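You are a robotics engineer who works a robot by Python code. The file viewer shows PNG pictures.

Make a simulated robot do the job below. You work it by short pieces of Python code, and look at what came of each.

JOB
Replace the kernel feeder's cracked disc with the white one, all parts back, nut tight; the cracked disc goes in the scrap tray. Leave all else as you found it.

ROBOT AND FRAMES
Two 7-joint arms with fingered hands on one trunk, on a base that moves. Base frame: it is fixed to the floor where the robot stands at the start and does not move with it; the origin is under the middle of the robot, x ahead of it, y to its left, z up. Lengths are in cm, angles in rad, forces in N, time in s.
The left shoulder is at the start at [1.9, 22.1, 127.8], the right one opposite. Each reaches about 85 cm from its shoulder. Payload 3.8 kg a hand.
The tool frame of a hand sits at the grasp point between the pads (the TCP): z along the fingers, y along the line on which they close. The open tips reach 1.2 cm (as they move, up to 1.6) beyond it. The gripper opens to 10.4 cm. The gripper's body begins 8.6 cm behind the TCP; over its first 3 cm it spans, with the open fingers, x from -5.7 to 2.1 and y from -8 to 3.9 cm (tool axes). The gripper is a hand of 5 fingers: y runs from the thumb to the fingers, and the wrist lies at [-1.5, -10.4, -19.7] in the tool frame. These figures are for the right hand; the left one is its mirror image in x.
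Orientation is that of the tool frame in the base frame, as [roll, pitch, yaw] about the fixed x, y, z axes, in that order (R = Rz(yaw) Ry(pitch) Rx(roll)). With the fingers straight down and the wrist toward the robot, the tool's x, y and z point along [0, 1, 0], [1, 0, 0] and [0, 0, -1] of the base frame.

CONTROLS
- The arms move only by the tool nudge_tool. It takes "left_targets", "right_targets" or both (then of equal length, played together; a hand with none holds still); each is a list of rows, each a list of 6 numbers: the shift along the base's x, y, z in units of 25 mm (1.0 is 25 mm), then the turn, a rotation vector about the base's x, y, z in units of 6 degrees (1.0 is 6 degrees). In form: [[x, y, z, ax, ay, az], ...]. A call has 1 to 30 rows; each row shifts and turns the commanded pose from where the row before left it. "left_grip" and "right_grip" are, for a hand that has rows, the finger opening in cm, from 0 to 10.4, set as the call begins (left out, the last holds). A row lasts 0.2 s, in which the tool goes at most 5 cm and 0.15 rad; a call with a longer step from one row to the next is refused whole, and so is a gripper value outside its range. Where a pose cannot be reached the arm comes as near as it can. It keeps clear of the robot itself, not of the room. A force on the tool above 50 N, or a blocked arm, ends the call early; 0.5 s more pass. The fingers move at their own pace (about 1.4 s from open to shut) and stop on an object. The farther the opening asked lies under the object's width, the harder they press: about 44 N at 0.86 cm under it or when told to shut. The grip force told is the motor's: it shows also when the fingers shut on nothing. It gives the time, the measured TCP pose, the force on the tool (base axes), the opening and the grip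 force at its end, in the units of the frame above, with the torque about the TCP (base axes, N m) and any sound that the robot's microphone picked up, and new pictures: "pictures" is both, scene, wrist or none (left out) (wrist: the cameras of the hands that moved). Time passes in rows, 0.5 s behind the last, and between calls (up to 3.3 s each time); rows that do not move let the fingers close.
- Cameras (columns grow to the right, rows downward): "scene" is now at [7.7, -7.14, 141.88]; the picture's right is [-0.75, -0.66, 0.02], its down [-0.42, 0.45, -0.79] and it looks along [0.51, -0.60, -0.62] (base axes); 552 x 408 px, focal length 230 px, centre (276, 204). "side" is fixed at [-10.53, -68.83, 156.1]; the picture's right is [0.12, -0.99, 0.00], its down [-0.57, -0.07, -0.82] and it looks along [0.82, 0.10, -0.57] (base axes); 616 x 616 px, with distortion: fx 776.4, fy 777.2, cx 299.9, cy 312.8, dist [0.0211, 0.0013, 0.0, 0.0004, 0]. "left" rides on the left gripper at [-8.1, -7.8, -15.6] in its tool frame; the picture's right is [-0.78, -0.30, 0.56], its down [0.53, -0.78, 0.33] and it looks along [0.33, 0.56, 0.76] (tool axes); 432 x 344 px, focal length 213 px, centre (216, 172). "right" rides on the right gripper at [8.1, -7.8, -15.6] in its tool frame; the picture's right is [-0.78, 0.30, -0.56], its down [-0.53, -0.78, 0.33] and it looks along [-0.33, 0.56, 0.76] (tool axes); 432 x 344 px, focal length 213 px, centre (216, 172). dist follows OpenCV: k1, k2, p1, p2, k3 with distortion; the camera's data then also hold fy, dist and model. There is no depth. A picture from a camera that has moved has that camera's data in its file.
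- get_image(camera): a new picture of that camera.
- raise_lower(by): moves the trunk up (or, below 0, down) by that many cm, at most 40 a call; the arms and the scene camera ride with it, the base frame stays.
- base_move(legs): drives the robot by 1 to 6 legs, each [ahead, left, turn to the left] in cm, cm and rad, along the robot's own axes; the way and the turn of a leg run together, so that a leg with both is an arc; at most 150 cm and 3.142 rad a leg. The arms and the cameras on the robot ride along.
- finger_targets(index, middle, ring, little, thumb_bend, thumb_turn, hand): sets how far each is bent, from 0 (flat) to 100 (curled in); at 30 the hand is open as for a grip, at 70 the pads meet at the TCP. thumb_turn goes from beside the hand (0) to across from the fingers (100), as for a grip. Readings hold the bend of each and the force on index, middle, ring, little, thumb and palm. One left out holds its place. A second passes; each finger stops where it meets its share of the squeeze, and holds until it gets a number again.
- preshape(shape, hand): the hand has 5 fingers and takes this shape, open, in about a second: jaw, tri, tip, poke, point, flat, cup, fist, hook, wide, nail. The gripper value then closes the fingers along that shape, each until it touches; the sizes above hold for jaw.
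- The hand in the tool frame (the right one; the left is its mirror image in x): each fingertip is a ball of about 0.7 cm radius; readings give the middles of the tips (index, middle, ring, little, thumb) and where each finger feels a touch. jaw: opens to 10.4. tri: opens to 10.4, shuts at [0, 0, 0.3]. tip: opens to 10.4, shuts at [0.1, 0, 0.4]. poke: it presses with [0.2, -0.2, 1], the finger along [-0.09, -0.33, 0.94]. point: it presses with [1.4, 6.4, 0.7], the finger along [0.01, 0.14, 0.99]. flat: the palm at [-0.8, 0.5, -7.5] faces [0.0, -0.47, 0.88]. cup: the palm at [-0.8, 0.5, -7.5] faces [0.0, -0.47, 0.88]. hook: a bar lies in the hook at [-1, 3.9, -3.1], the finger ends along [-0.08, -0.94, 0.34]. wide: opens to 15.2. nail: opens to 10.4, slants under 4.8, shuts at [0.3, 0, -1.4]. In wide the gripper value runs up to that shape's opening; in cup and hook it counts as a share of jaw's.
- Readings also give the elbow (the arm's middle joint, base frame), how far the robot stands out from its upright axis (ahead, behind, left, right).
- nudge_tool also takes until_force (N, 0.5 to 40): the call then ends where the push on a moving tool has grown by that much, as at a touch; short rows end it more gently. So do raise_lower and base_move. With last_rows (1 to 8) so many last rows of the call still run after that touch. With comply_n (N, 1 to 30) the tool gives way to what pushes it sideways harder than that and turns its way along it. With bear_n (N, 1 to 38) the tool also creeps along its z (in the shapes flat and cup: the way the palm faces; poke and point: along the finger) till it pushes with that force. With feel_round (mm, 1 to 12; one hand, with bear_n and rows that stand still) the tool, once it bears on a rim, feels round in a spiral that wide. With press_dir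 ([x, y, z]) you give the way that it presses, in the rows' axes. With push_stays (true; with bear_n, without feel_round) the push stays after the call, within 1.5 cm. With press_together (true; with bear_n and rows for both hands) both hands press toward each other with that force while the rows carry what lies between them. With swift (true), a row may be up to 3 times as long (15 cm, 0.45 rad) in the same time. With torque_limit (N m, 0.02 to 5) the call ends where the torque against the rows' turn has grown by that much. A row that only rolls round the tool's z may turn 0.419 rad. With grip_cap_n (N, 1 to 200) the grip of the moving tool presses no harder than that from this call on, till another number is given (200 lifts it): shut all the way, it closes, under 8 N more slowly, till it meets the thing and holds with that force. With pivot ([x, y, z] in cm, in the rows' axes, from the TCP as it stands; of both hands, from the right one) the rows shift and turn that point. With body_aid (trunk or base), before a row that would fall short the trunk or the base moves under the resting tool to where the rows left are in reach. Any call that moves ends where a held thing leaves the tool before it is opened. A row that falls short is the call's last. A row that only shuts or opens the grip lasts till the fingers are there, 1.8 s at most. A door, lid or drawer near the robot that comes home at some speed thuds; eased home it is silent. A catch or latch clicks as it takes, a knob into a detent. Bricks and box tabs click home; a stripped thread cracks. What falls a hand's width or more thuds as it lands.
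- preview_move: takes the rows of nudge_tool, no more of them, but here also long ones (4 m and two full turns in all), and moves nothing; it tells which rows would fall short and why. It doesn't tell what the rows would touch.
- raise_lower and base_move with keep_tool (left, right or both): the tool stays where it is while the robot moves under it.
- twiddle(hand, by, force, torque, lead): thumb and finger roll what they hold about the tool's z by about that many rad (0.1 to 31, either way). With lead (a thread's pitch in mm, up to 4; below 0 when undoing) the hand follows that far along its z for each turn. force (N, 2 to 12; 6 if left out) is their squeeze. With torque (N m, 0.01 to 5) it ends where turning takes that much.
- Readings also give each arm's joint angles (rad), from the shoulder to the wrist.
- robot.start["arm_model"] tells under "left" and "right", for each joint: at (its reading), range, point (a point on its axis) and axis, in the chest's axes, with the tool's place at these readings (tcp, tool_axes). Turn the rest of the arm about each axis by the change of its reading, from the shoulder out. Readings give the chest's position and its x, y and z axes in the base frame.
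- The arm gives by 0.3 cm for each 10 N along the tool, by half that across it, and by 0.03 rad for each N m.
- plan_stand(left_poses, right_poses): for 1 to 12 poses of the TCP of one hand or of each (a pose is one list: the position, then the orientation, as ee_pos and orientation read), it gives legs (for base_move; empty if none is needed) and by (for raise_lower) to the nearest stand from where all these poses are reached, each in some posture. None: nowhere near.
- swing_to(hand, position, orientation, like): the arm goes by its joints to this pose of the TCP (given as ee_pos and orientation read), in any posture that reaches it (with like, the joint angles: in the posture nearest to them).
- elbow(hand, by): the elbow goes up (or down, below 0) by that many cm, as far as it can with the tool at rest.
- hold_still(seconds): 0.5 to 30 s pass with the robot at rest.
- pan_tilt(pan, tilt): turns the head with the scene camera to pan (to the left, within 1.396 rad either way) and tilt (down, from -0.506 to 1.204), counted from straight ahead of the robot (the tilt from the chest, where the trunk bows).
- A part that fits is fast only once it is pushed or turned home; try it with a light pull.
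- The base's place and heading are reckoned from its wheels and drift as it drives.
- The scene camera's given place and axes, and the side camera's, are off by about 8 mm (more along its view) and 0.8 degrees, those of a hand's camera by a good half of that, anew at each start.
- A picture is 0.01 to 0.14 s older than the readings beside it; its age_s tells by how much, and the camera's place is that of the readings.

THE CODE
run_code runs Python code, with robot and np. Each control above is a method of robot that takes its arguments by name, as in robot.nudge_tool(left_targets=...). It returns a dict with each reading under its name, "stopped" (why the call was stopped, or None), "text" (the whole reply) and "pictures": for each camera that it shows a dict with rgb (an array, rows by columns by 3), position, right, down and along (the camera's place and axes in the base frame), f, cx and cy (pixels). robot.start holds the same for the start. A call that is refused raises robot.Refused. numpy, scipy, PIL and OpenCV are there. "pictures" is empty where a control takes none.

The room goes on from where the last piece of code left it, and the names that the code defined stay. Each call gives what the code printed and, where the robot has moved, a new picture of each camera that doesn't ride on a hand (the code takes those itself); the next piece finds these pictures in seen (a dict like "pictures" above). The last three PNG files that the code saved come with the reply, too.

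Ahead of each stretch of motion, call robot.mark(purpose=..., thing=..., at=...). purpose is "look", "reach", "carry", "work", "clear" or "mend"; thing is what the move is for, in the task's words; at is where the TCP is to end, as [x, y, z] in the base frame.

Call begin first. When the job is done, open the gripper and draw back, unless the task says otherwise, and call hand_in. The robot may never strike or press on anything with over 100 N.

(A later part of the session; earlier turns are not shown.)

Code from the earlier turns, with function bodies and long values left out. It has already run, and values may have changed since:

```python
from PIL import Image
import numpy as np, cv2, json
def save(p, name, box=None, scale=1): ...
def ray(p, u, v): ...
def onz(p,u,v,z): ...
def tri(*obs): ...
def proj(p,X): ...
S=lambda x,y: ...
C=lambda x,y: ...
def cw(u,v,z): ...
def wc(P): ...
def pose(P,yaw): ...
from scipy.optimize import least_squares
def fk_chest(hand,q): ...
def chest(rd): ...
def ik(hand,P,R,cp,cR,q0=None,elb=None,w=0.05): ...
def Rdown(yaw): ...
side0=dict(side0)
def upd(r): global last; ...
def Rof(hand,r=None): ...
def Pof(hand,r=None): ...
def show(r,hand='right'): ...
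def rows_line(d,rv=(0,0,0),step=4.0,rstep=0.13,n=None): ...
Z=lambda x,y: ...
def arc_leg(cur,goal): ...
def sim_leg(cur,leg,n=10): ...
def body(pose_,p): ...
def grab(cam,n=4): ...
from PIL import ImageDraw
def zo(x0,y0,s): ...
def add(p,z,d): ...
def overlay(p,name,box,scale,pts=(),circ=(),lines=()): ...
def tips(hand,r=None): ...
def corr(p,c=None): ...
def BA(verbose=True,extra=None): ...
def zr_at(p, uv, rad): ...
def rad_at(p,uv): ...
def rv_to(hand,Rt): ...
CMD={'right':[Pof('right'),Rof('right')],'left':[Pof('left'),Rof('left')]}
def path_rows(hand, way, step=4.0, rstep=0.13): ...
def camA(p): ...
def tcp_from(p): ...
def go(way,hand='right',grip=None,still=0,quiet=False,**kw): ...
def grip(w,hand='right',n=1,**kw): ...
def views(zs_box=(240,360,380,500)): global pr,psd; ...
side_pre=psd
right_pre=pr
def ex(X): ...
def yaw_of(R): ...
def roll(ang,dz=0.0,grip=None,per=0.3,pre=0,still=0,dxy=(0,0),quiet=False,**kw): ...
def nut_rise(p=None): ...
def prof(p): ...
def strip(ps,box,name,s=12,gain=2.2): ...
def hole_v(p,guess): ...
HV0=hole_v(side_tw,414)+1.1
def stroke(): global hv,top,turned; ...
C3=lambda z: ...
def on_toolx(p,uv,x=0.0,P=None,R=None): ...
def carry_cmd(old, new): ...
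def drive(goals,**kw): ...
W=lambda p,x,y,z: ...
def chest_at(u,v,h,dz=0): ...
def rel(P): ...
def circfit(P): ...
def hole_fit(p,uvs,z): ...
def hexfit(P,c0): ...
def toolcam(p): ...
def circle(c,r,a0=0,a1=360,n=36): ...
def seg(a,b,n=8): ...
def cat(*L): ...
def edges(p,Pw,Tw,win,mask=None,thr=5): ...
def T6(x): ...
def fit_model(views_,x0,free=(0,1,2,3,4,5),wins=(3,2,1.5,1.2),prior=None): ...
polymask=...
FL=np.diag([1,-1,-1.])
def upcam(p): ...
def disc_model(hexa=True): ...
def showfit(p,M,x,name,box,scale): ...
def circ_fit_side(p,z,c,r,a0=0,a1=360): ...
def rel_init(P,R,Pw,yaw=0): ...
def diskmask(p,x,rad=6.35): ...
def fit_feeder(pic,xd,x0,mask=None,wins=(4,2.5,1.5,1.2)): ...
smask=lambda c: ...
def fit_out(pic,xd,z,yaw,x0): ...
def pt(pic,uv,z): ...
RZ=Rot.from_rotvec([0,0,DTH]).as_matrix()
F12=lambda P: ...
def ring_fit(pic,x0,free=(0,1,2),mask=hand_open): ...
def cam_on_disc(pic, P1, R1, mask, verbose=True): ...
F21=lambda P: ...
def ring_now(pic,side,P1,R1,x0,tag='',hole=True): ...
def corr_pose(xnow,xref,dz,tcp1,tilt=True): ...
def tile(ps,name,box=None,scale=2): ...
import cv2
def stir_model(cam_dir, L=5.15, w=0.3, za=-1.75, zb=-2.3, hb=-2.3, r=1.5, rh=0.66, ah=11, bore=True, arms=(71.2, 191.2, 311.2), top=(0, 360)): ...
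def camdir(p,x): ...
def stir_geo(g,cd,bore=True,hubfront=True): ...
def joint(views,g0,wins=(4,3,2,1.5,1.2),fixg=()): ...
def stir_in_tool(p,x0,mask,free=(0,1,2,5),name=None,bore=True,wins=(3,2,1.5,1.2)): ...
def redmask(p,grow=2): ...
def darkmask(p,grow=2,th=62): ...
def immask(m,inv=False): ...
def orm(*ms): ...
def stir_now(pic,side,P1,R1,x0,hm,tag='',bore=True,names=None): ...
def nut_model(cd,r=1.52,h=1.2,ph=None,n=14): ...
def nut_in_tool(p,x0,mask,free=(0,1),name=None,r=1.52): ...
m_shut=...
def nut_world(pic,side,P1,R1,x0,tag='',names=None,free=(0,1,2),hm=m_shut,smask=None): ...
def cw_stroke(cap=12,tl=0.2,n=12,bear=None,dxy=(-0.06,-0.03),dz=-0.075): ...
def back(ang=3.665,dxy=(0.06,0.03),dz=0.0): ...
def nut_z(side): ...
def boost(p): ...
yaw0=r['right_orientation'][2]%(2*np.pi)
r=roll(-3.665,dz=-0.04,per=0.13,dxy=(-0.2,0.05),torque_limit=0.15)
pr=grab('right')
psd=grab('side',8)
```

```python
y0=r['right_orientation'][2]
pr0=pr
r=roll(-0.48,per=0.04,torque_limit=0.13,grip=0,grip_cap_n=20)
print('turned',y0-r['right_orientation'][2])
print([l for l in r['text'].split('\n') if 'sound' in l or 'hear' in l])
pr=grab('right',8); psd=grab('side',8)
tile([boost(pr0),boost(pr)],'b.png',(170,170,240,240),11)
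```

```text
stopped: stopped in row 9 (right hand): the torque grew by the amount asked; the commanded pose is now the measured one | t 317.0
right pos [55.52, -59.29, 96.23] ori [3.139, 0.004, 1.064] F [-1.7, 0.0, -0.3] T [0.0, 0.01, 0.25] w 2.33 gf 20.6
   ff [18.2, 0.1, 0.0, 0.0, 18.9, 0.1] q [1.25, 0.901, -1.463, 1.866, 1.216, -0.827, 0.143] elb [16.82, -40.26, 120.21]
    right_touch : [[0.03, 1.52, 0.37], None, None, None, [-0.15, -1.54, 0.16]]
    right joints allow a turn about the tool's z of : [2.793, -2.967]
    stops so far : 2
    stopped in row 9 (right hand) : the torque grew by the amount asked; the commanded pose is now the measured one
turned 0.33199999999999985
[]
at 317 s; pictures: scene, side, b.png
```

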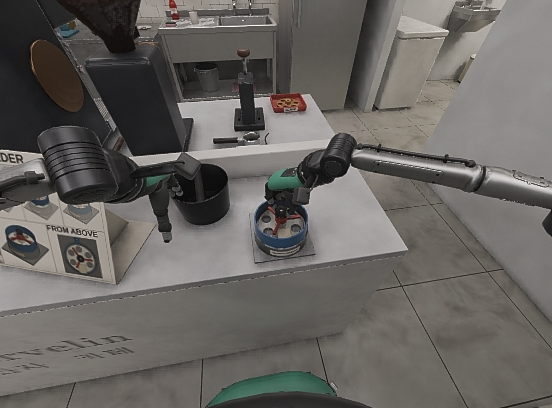

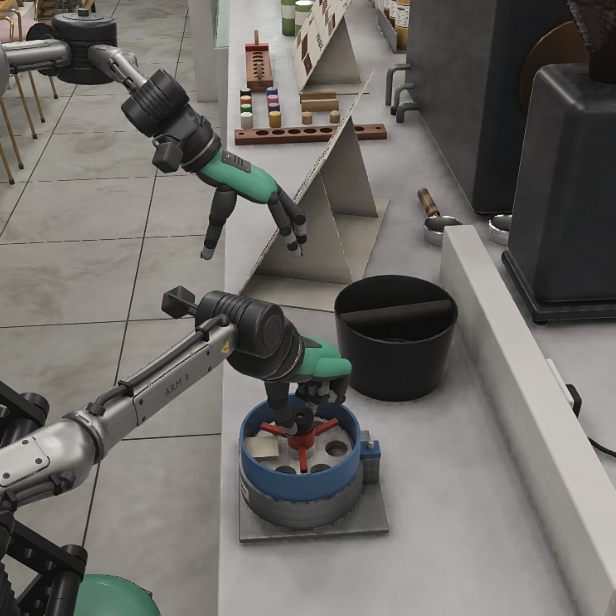

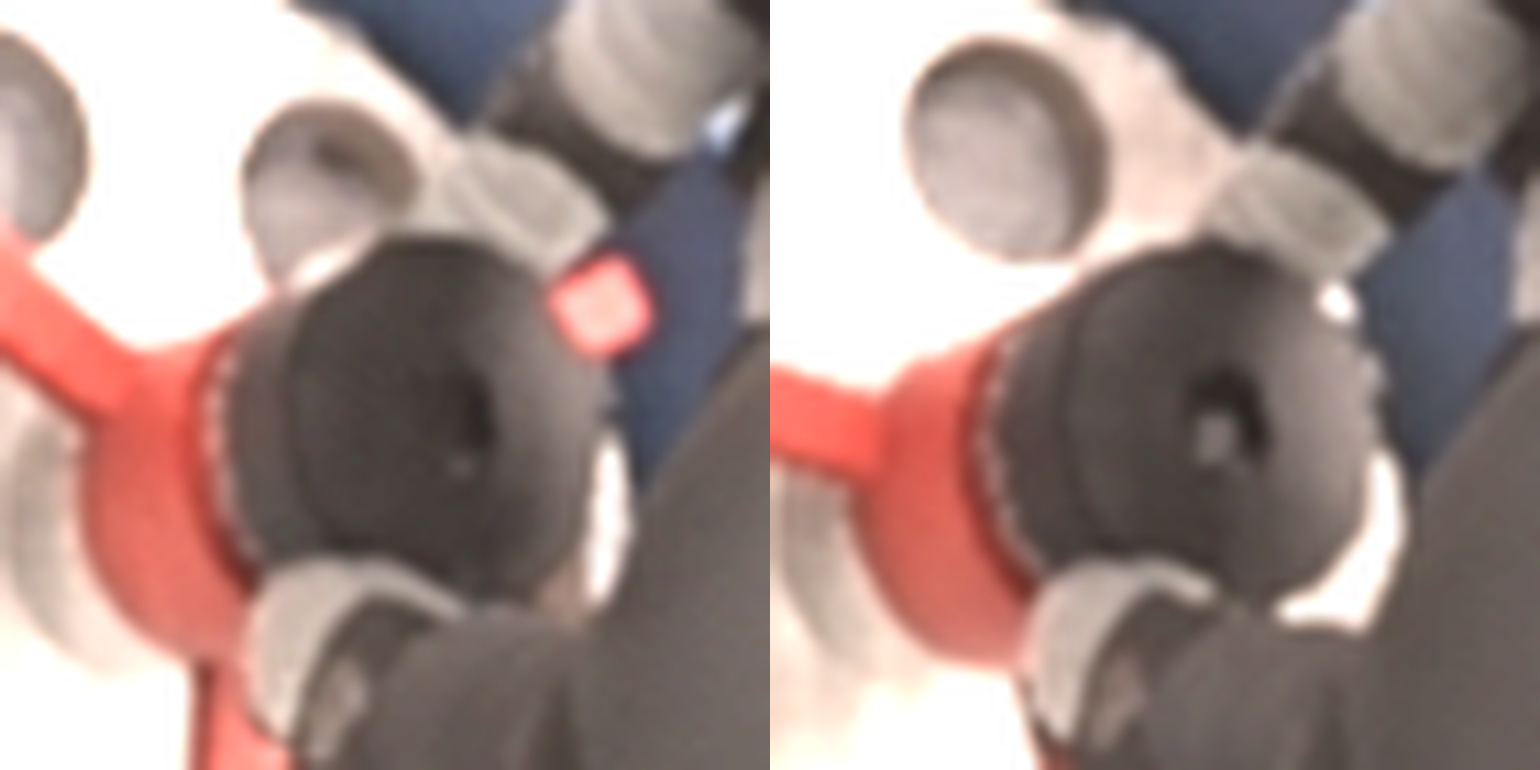

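```python
def gon_phase(c,ctr,mask,r=1.55,top=True,a_rng=None,tag=''):
    # radius of the nut's outline against the angle, and the phase of its 12 corners
    cd=camdir(c,np.r_[ctr,0,0,0]); out=[]
    for z,a0,a1 in ((0,cd+92,cd+268),(-1.2,cd-88,cd+88),(0,cd-80,cd+80)):
        A=np.linspace(a0,a1,90,endpoint=False); P,T=circle(np.array(ctr)+[0,0,z],1.5,a0,a1,n=90)
        e,n,ok=edges(c,P,T,1.5,mask,thr=1.2)
        X=np.array([onz(c,u,v,ctr[2]+z) for u,v in e]).reshape(-1,3)-ctr
        rr=np.hypot(X[:,0],X[:,1]); aa=np.arctan2(X[:,1],X[:,0])
        if ok.sum()<20: continue
        B=np.stack([np.ones(ok.sum()),np.cos(aa[ok]),np.sin(aa[ok]),np.cos(2*aa[ok]),np.sin(2*aa[ok]),np.cos(12*aa[ok]),np.sin(12*aa[ok])],1)
        s=least_squares(lambda k:B@k-rr[ok],np.r_[1.5,np.zeros(6)],loss='cauchy',f_scale=0.02).x
        out.append((int(ok.sum()),round(np.degrees(np.arctan2(s[6],s[5]))/12%30,1),round(np.hypot(s[5],s[6]),3)))
    print(tag,out)
def handcam(pic,P1,R1):
    p=upcam(pic); Ru=R1@FL
    Bw=np.array([[53.2,-58.3,93],[56.8,-58.3,93],[56.8,-54.0,93],[53.2,-54.0,93],[53.2,-58.3,91],[56.8,-58.3,91],[56.8,-54.0,91],[53.2,-54.0,91]])
    hb=cv2.convexHull(np.float32(proj(p,(Bw-P1)@Ru)))[:,0]
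    return cam_on_disc(pic,P1,R1,orm(m_shut,immask(redmask(pic)),polymask([(184,186),(226,186),(226,230),(184,230)]),polymask(hb)),verbose=False)[0]
ctr=np.array([55.545,-60.305,96.69])
for tag,p,f2 in (('orig',right_pre,False),('bear',pr0,True),('snug',pr,True)):
    P1,R1=(F21(p['P']),RZ.T@p['R']) if f2 else (p['P'],p['R'])
    c=handcam(p,P1,R1)
    x,m,n,sd=fit_model([(c,nut_model(camdir(c,np.r_[ctr,0,0,0]),n=24),m_shut)],np.r_[ctr,0,0,0],free=(0,1),wins=(2.5,1.5,1.2))
    gon_phase(c,x[:3],m_shut,tag=tag+str(x[:3].round(2)))
gon_phase(corr(side0),np.array([55.545,-60.305,96.72]),None,tag='side0')
tile([boost(psd),boost(side0)],'a.png',(280,398,322,450),14)
```

```text
orig[ 55.54 -60.33  96.69] [(46, np.float64(18.9), np.float64(0.013)), (45, np.float64(16.9), np.float64(0.021)), (40, np.float64(7.7), np.float64(0.028))]
bear[ 55.49 -60.35  96.69] [(39, np.float64(3.2), np.float64(0.037)), (43, np.float64(9.4), np.float64(0.015))]
snug[ 55.57 -60.35  96.69] [(40, np.float64(13.7), np.float64(0.084)), (46, np.float64(19.8), np.float64(0.032)), (33, np.float64(26.6), np.float64(0.013))]
side0 [(90, np.float64(11.5), np.float64(0.02)), (88, np.float64(1.1), np.float64(0.007)), (85, np.float64(12.5), np.float64(0.021))]
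at 317 s; pictures: a.png
```

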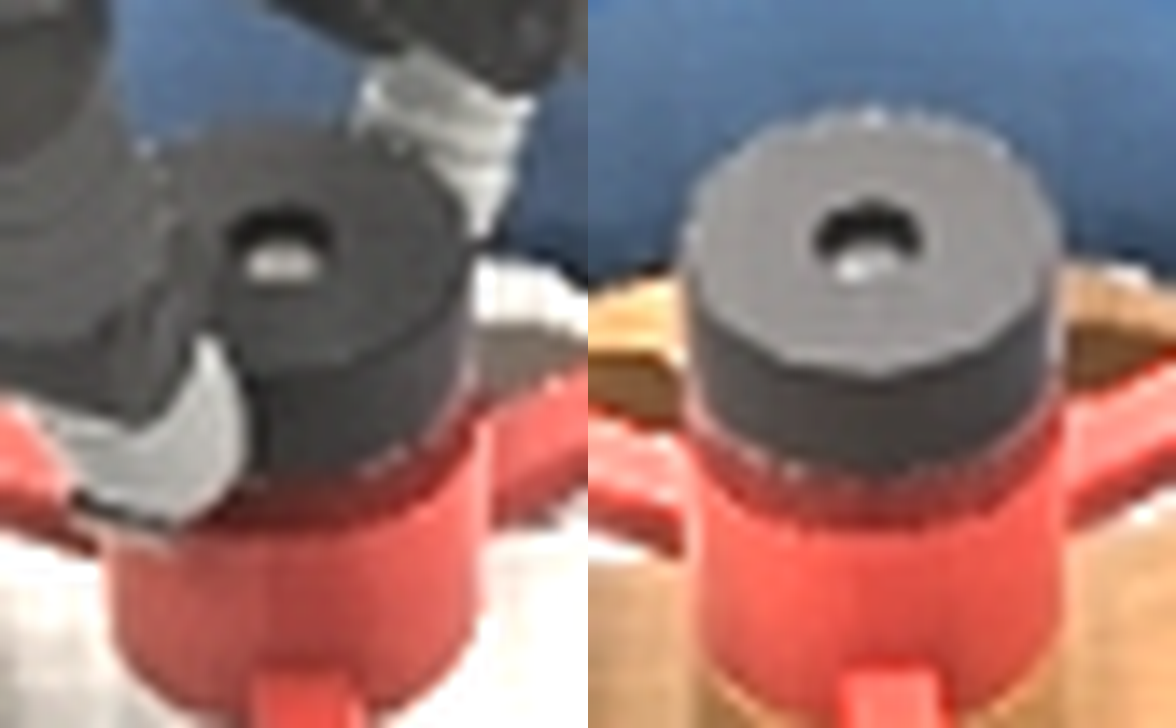

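```python
from scipy.ndimage import map_coordinates
def rect(c,ctr,half=2.2,N=560,gain=3.0,gamma=0.8):
    s=np.linspace(-half,half,N); X,Y=np.meshgrid(s,-s)
    P=np.stack([X.ravel()+ctr[0],Y.ravel()+ctr[1],np.full(X.size,ctr[2])],1); uv=proj(c,P)-0.5
    a=np.asarray(c['rgb']).astype(float)
    im=np.stack([map_coordinates(a[...,k],[uv[:,1],uv[:,0]],order=3).reshape(N,N) for k in range(3)],-1)
    im=np.clip(255*(np.clip(im*gain,0,255)/255)**gamma,0,255).astype(np.uint8)
    I=Image.fromarray(im); d=ImageDraw.Draw(I)
    for k in range(12):
        a_=np.radians(30*k); f=N/2/half
        d.line([N/2+f*1.75*np.cos(a_),N/2-f*1.75*np.sin(a_),N/2+f*2.0*np.cos(a_),N/2-f*2.0*np.sin(a_)],fill=(0,255,0))
    return np.array(I)
prs=grab('right',16)
ims=[]
for tag,p,f2,cc in (('orig',right_pre,False,[55.54,-60.33]),('bear',pr0,True,[55.49,-60.35]),('snug',prs,True,[55.57,-60.35])):
    P1,R1=(F21(p['P']),RZ.T@p['R']) if f2 else (p['P'],p['R'])
    ims.append(rect(handcam(p,P1,R1),cc+[96.69],gain=2.0))
Image.fromarray(np.concatenate(ims,1)).save('a.png')
psd=grab('side',16)
ims=[rect(corr(p),[55.545,-60.305,96.72],gain=g_) for p,g_ in((side0,2.2),(side_pre,3),(psd,3.2))]
Image.fromarray(np.concatenate(ims,1)).save('b.png')
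print(hole_v(psd,415),HV0,hole_v(side_pre,415),hole_v(side0,415))
```

```text
414.8436123348018 415.3176724137931 414.3222222222222 414.4550063371356
at 317 s; pictures: a.png, b.png
```

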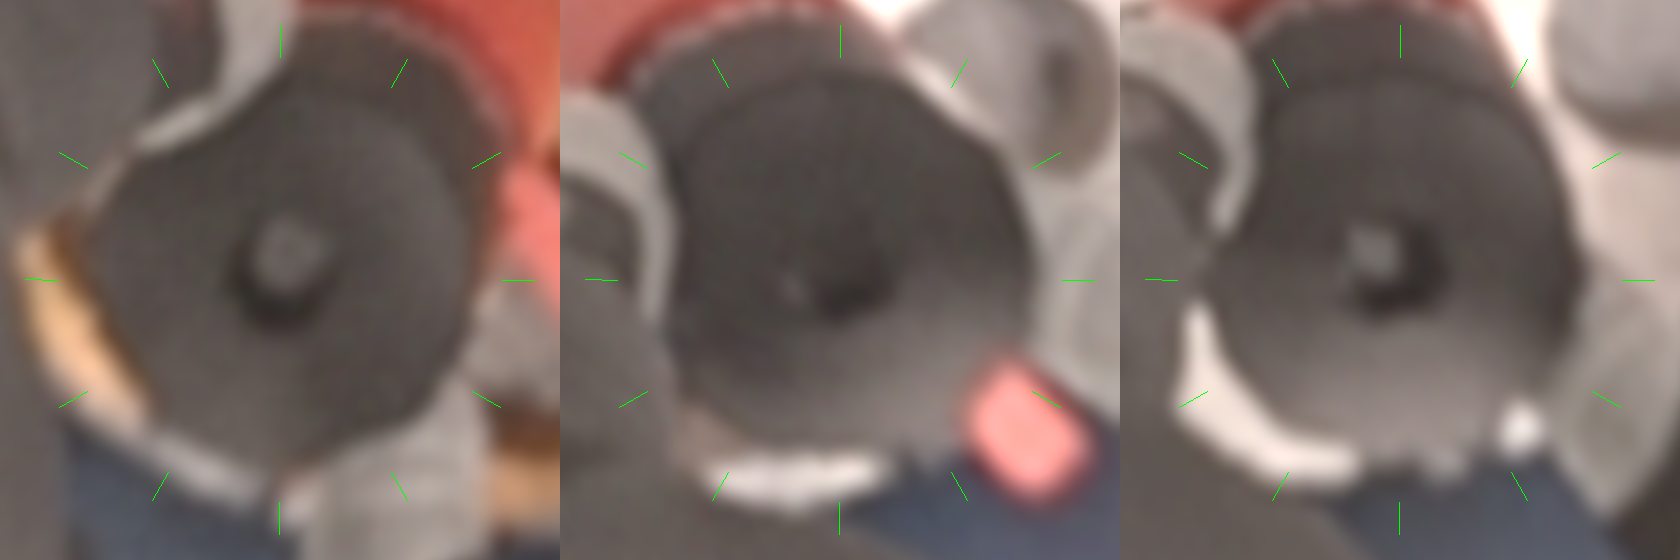

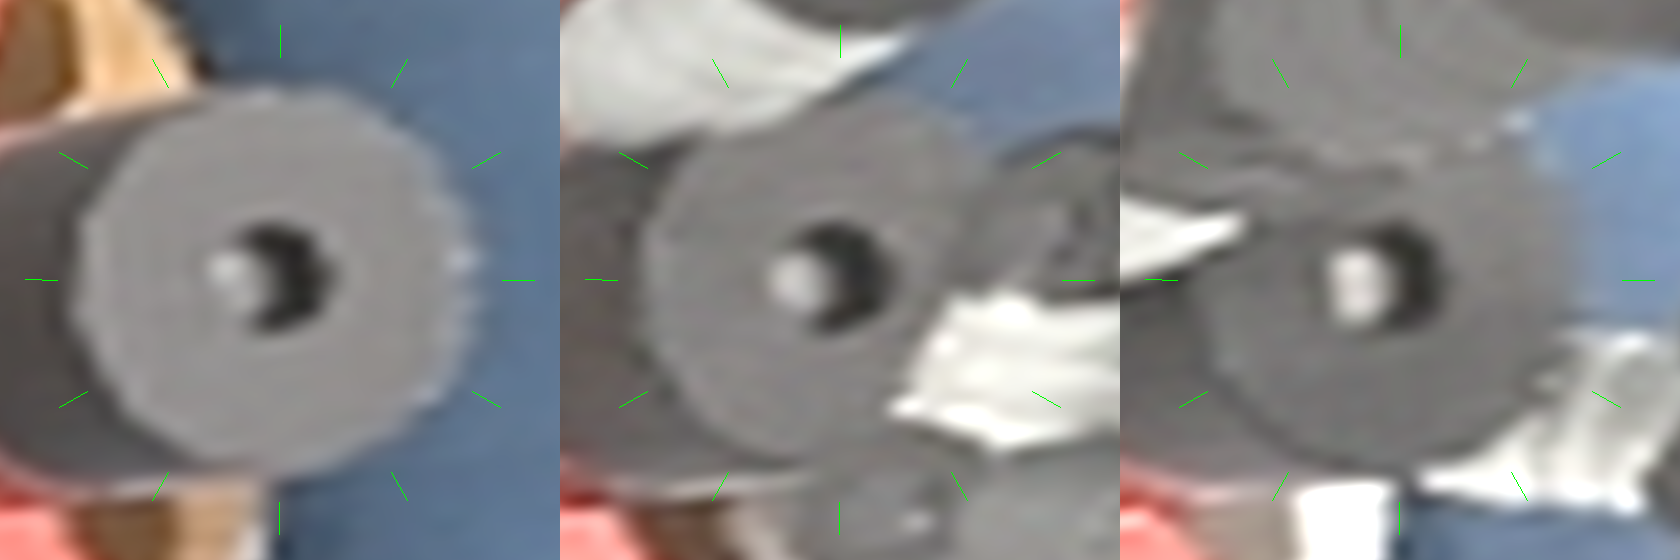

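```python
P0=CMD['right'][0].copy()
robot.mark(purpose="work",thing="light pull on the tightened nut",at=[float(P0[0]),float(P0[1]),float(P0[2]+0.2)])
r=go([(P0+[0,0,0.36],None,0.06)],until_force=3.5)
psd=grab('side',8); print('hole row under pull',hole_v(psd,415))
held=r['right_contact_force'][2]<-1.0 or bool(r['stopped'])
print('held',held)
if held:
    PB=np.array([47.0,-50.0,108.0])
    robot.mark(purpose="clear",thing="kernel feeder",at=[float(v) for v in PB])
    r=grip(5.0)
    P0=CMD['right'][0].copy()
    r=go([(P0+[0,0,3.0],None,1.5),(P0+[-1.5,1.5,7.5],Rdown(0.9),2.5),(PB,Rdown(0.45),3.0,0.12)],grip=10.4,still=1)
    fin=grab('side',16)
    tile([fin,side0],'a.png',(230,380,400,550),5)
    ims=[rect(corr(p),[55.545,-60.305,96.72],gain=g_) for p,g_ in((side0,2.2),(fin,2.2))]
    Image.fromarray(np.concatenate(ims,1)).save('b.png')
    print('start',nut_z(side0),hole_v(side0,415),'now',nut_z(fin),hole_v(fin,415))
```

```text
stopped: stopped in row 6 (right hand): the force on the tool changed by as much as was asked; the commanded pose now lies on the row's line, as far along as the tool got | t 318.6
right pos [55.51, -59.31, 96.24] ori [3.14, 0.004, 1.073] F [-0.9, 0.4, 0.2] T [-0.01, -0.02, 0.22] w 2.32 gf 20.0
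   ff [17.8, 0.0, 0.0, 0.1, 18.7, 0.0] q [1.248, 0.899, -1.461, 1.862, 1.227, -0.827, 0.131] elb [16.9, -40.19, 120.26]
    right_touch : [[0.02, 1.61, 0.33], None, None, None, [0.05, -1.43, 0.31]]
    right joints allow a turn about the tool's z of : [2.793, -2.967]
    stops so far : 2
    stopped in row 6 (right hand) : the force on the tool changed by as much as was asked; the commanded pose now lies on the row's line, as far along as the tool got
  (cmd resynced)
hole row under pull 414.93715846994536
held True
stopped: None | t 320.4
right pos [55.65, -59.23, 96.29] ori [3.141, 0.003, 1.064] F [-0.2, 0.0, -0.1] T [-0.04, -0.01, 0.01] w 5.02 gf 0.1
   ff [0.1, 0.0, 0.0, 0.0, 0.0, 0.0] q [1.25, 0.901, -1.461, 1.866, 1.216, -0.831, 0.148] elb [16.76, -40.42, 120.06]
    left_mean force : [0.13, 0.17, 0.06]
    right_mean force : [-0.22, 0.01, -0.02]
    right joints allow a turn about the tool's z of : [2.793, -2.967]
    stops so far : 2
  tips [[0.02, 3.21, 0.42], [-0.86, -0.38, -4.66], [-2.58, -0.79, -5.71], [-3.57, -0.79, -6.2], [-0.04, -3.37, 0.24]]
stopped: None | t 322.6
right pos [47.27, -49.71, 108.17] ori [3.134, 0.003, 0.437] F [-0.4, -0.1, 0.2] T [0.04, 0.01, 0.03] w 9.18 gf 0.2
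   ff [0.0, 0.1, 0.0, 0.0, 0.0, 0.0] q [1.354, 1.258, -1.321, 2.503, 0.974, -1.299, 1.061] elb [9.62, -33.45, 125.8]
    right joints allow a turn about the tool's z of : [2.269, -4.014]
    stops so far : 2
  meas-cmd [0.27 0.29 0.17] [-0.008 -0.001 -0.013]
start [(np.float64(96.724), 40)] 414.4550063371356 now [(np.float64(96.725), 30)] 414.3968105065666
at 328 s; pictures: scene, side, a.png, b.png
```

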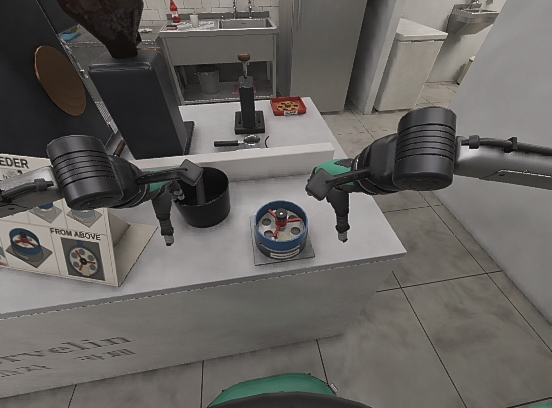

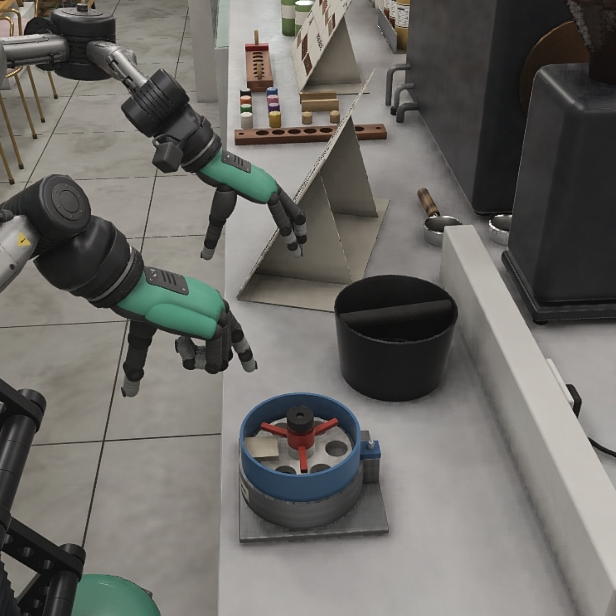

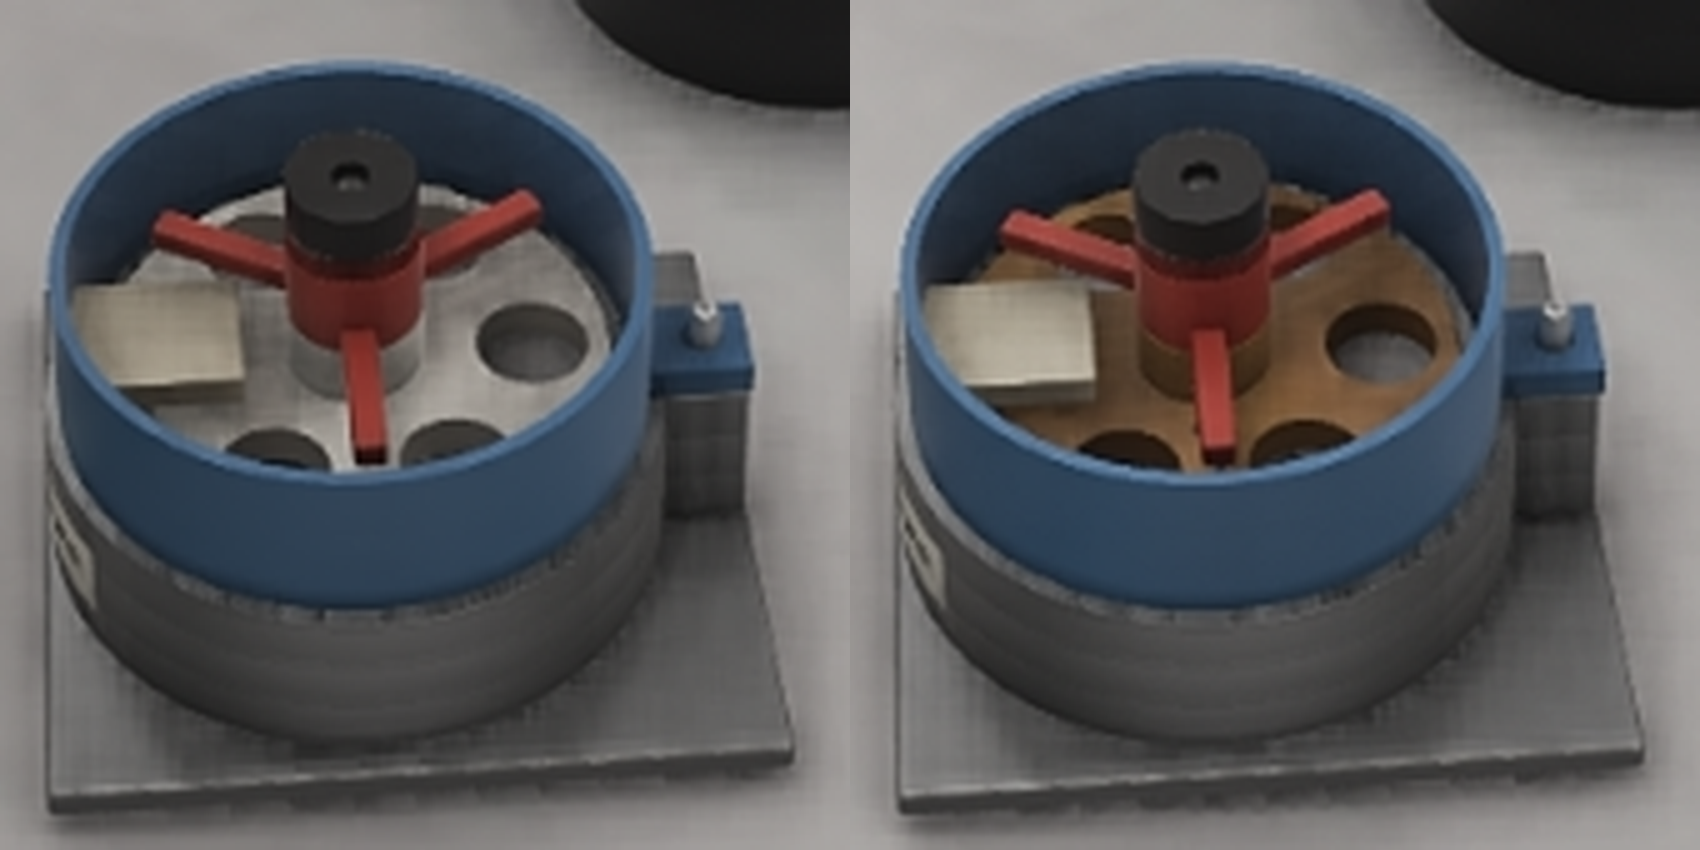

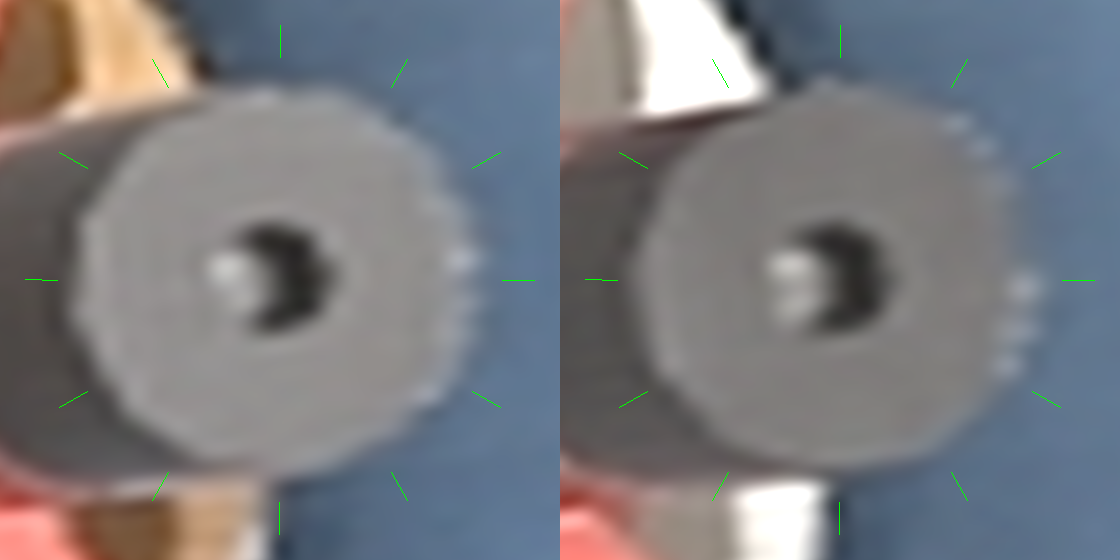

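```python
gon_phase(corr(side0),np.array([55.545,-60.305,96.72]),None,tag='start')
gon_phase(corr(fin),np.array([55.545,-60.305,96.72]),None,tag='now')
tile([fin,side0],'a.png',None,1.4)
sc=grab('scene',8)
save(sc,'b.png',(200,60,360,280),5)
d=np.abs(np.asarray(fin['rgb']).astype(float)-np.asarray(side0['rgb']).astype(float)).max(2)
Image.fromarray(np.clip(d*4,0,255).astype(np.uint8)).resize((924,924)).save('c.png')
```

```text
start [(90, np.float64(11.5), np.float64(0.02)), (88, np.float64(1.1), np.float64(0.007)), (85, np.float64(12.5), np.float64(0.021))]
now [(90, np.float64(29.3), np.float64(0.014)), (90, np.float64(25.0), np.float64(0.02)), (82, np.float64(25.7), np.float64(0.019))]
at 332 s; pictures: a.png, b.png, c.png
```

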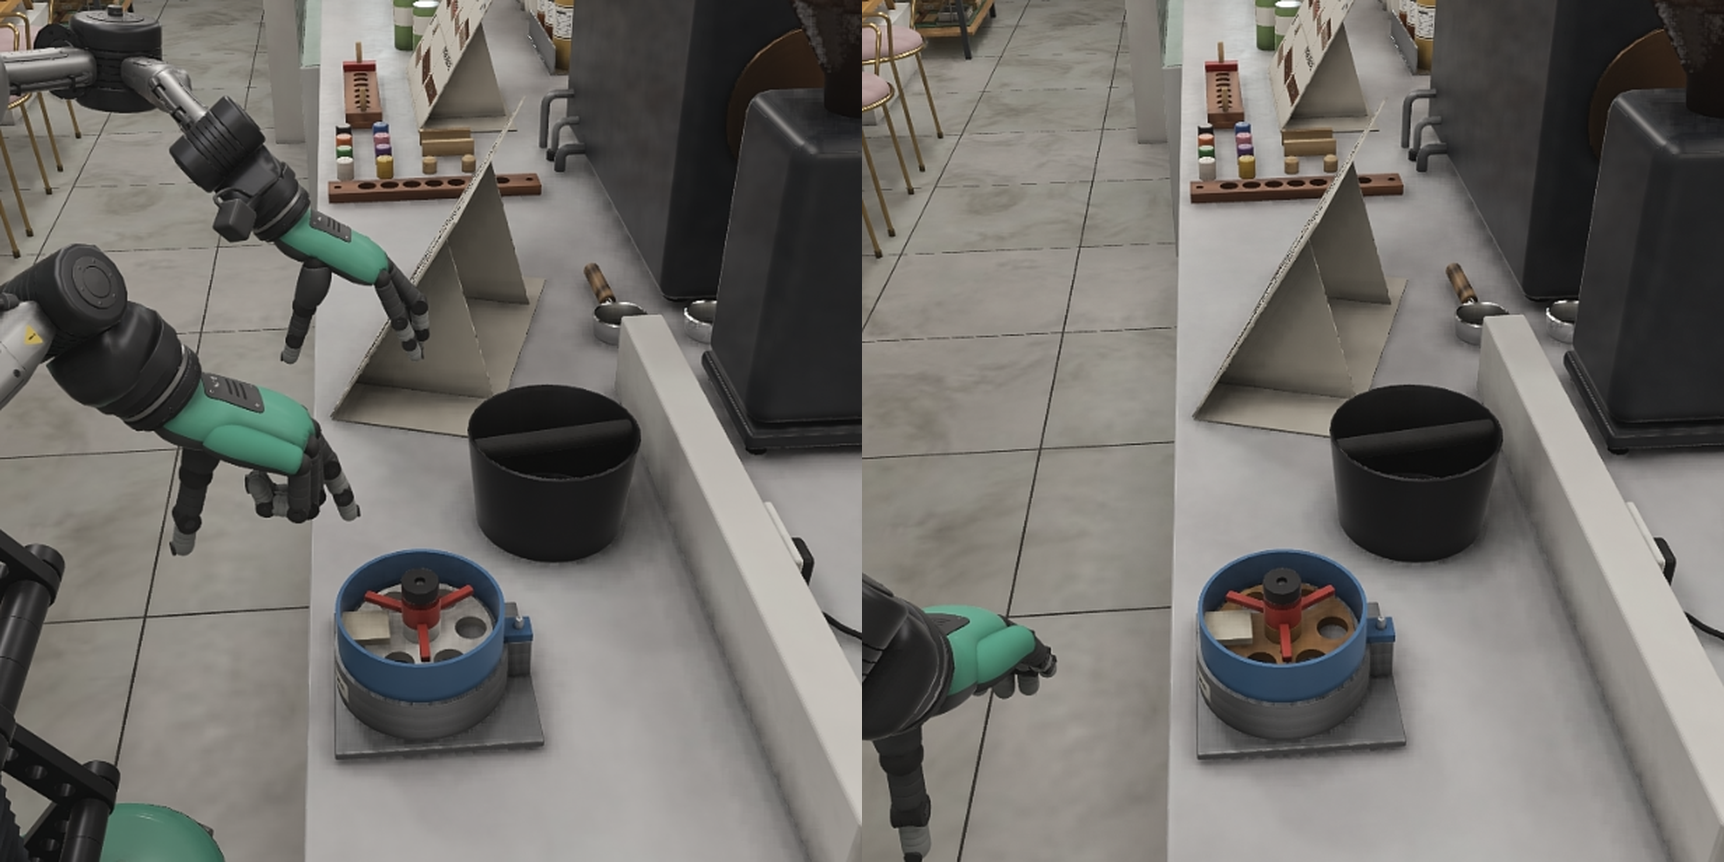

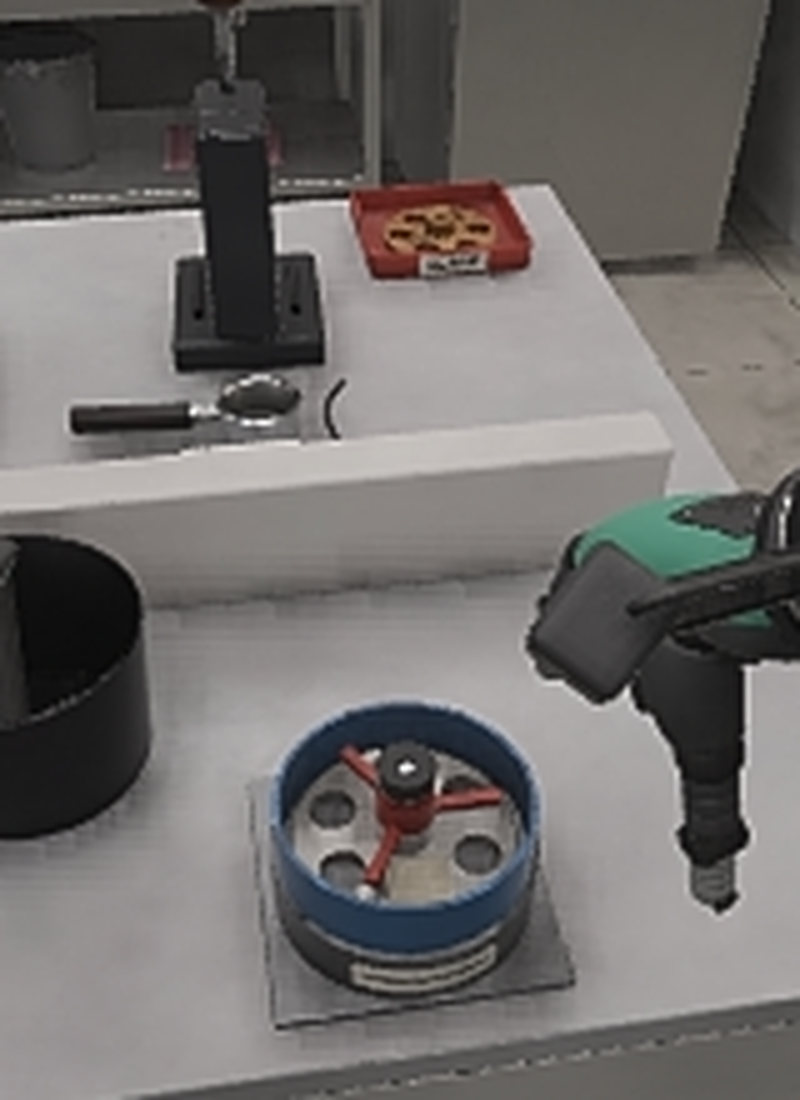

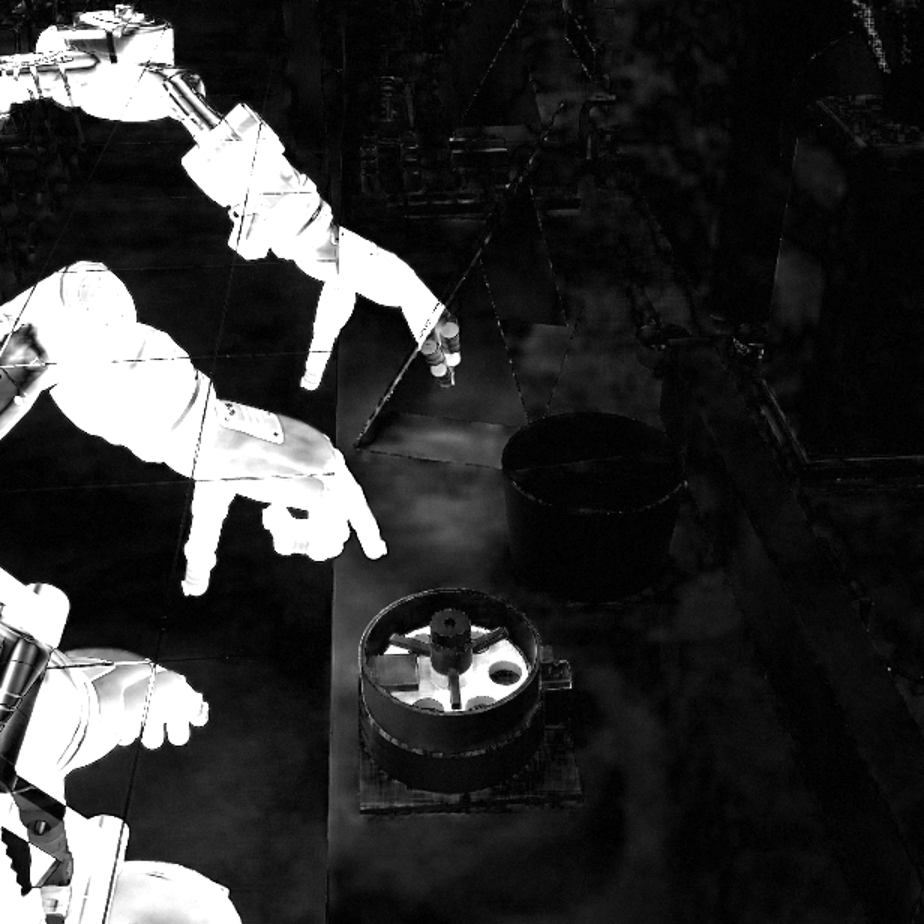

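Request:
hand_in()

```text
Handed in.
```

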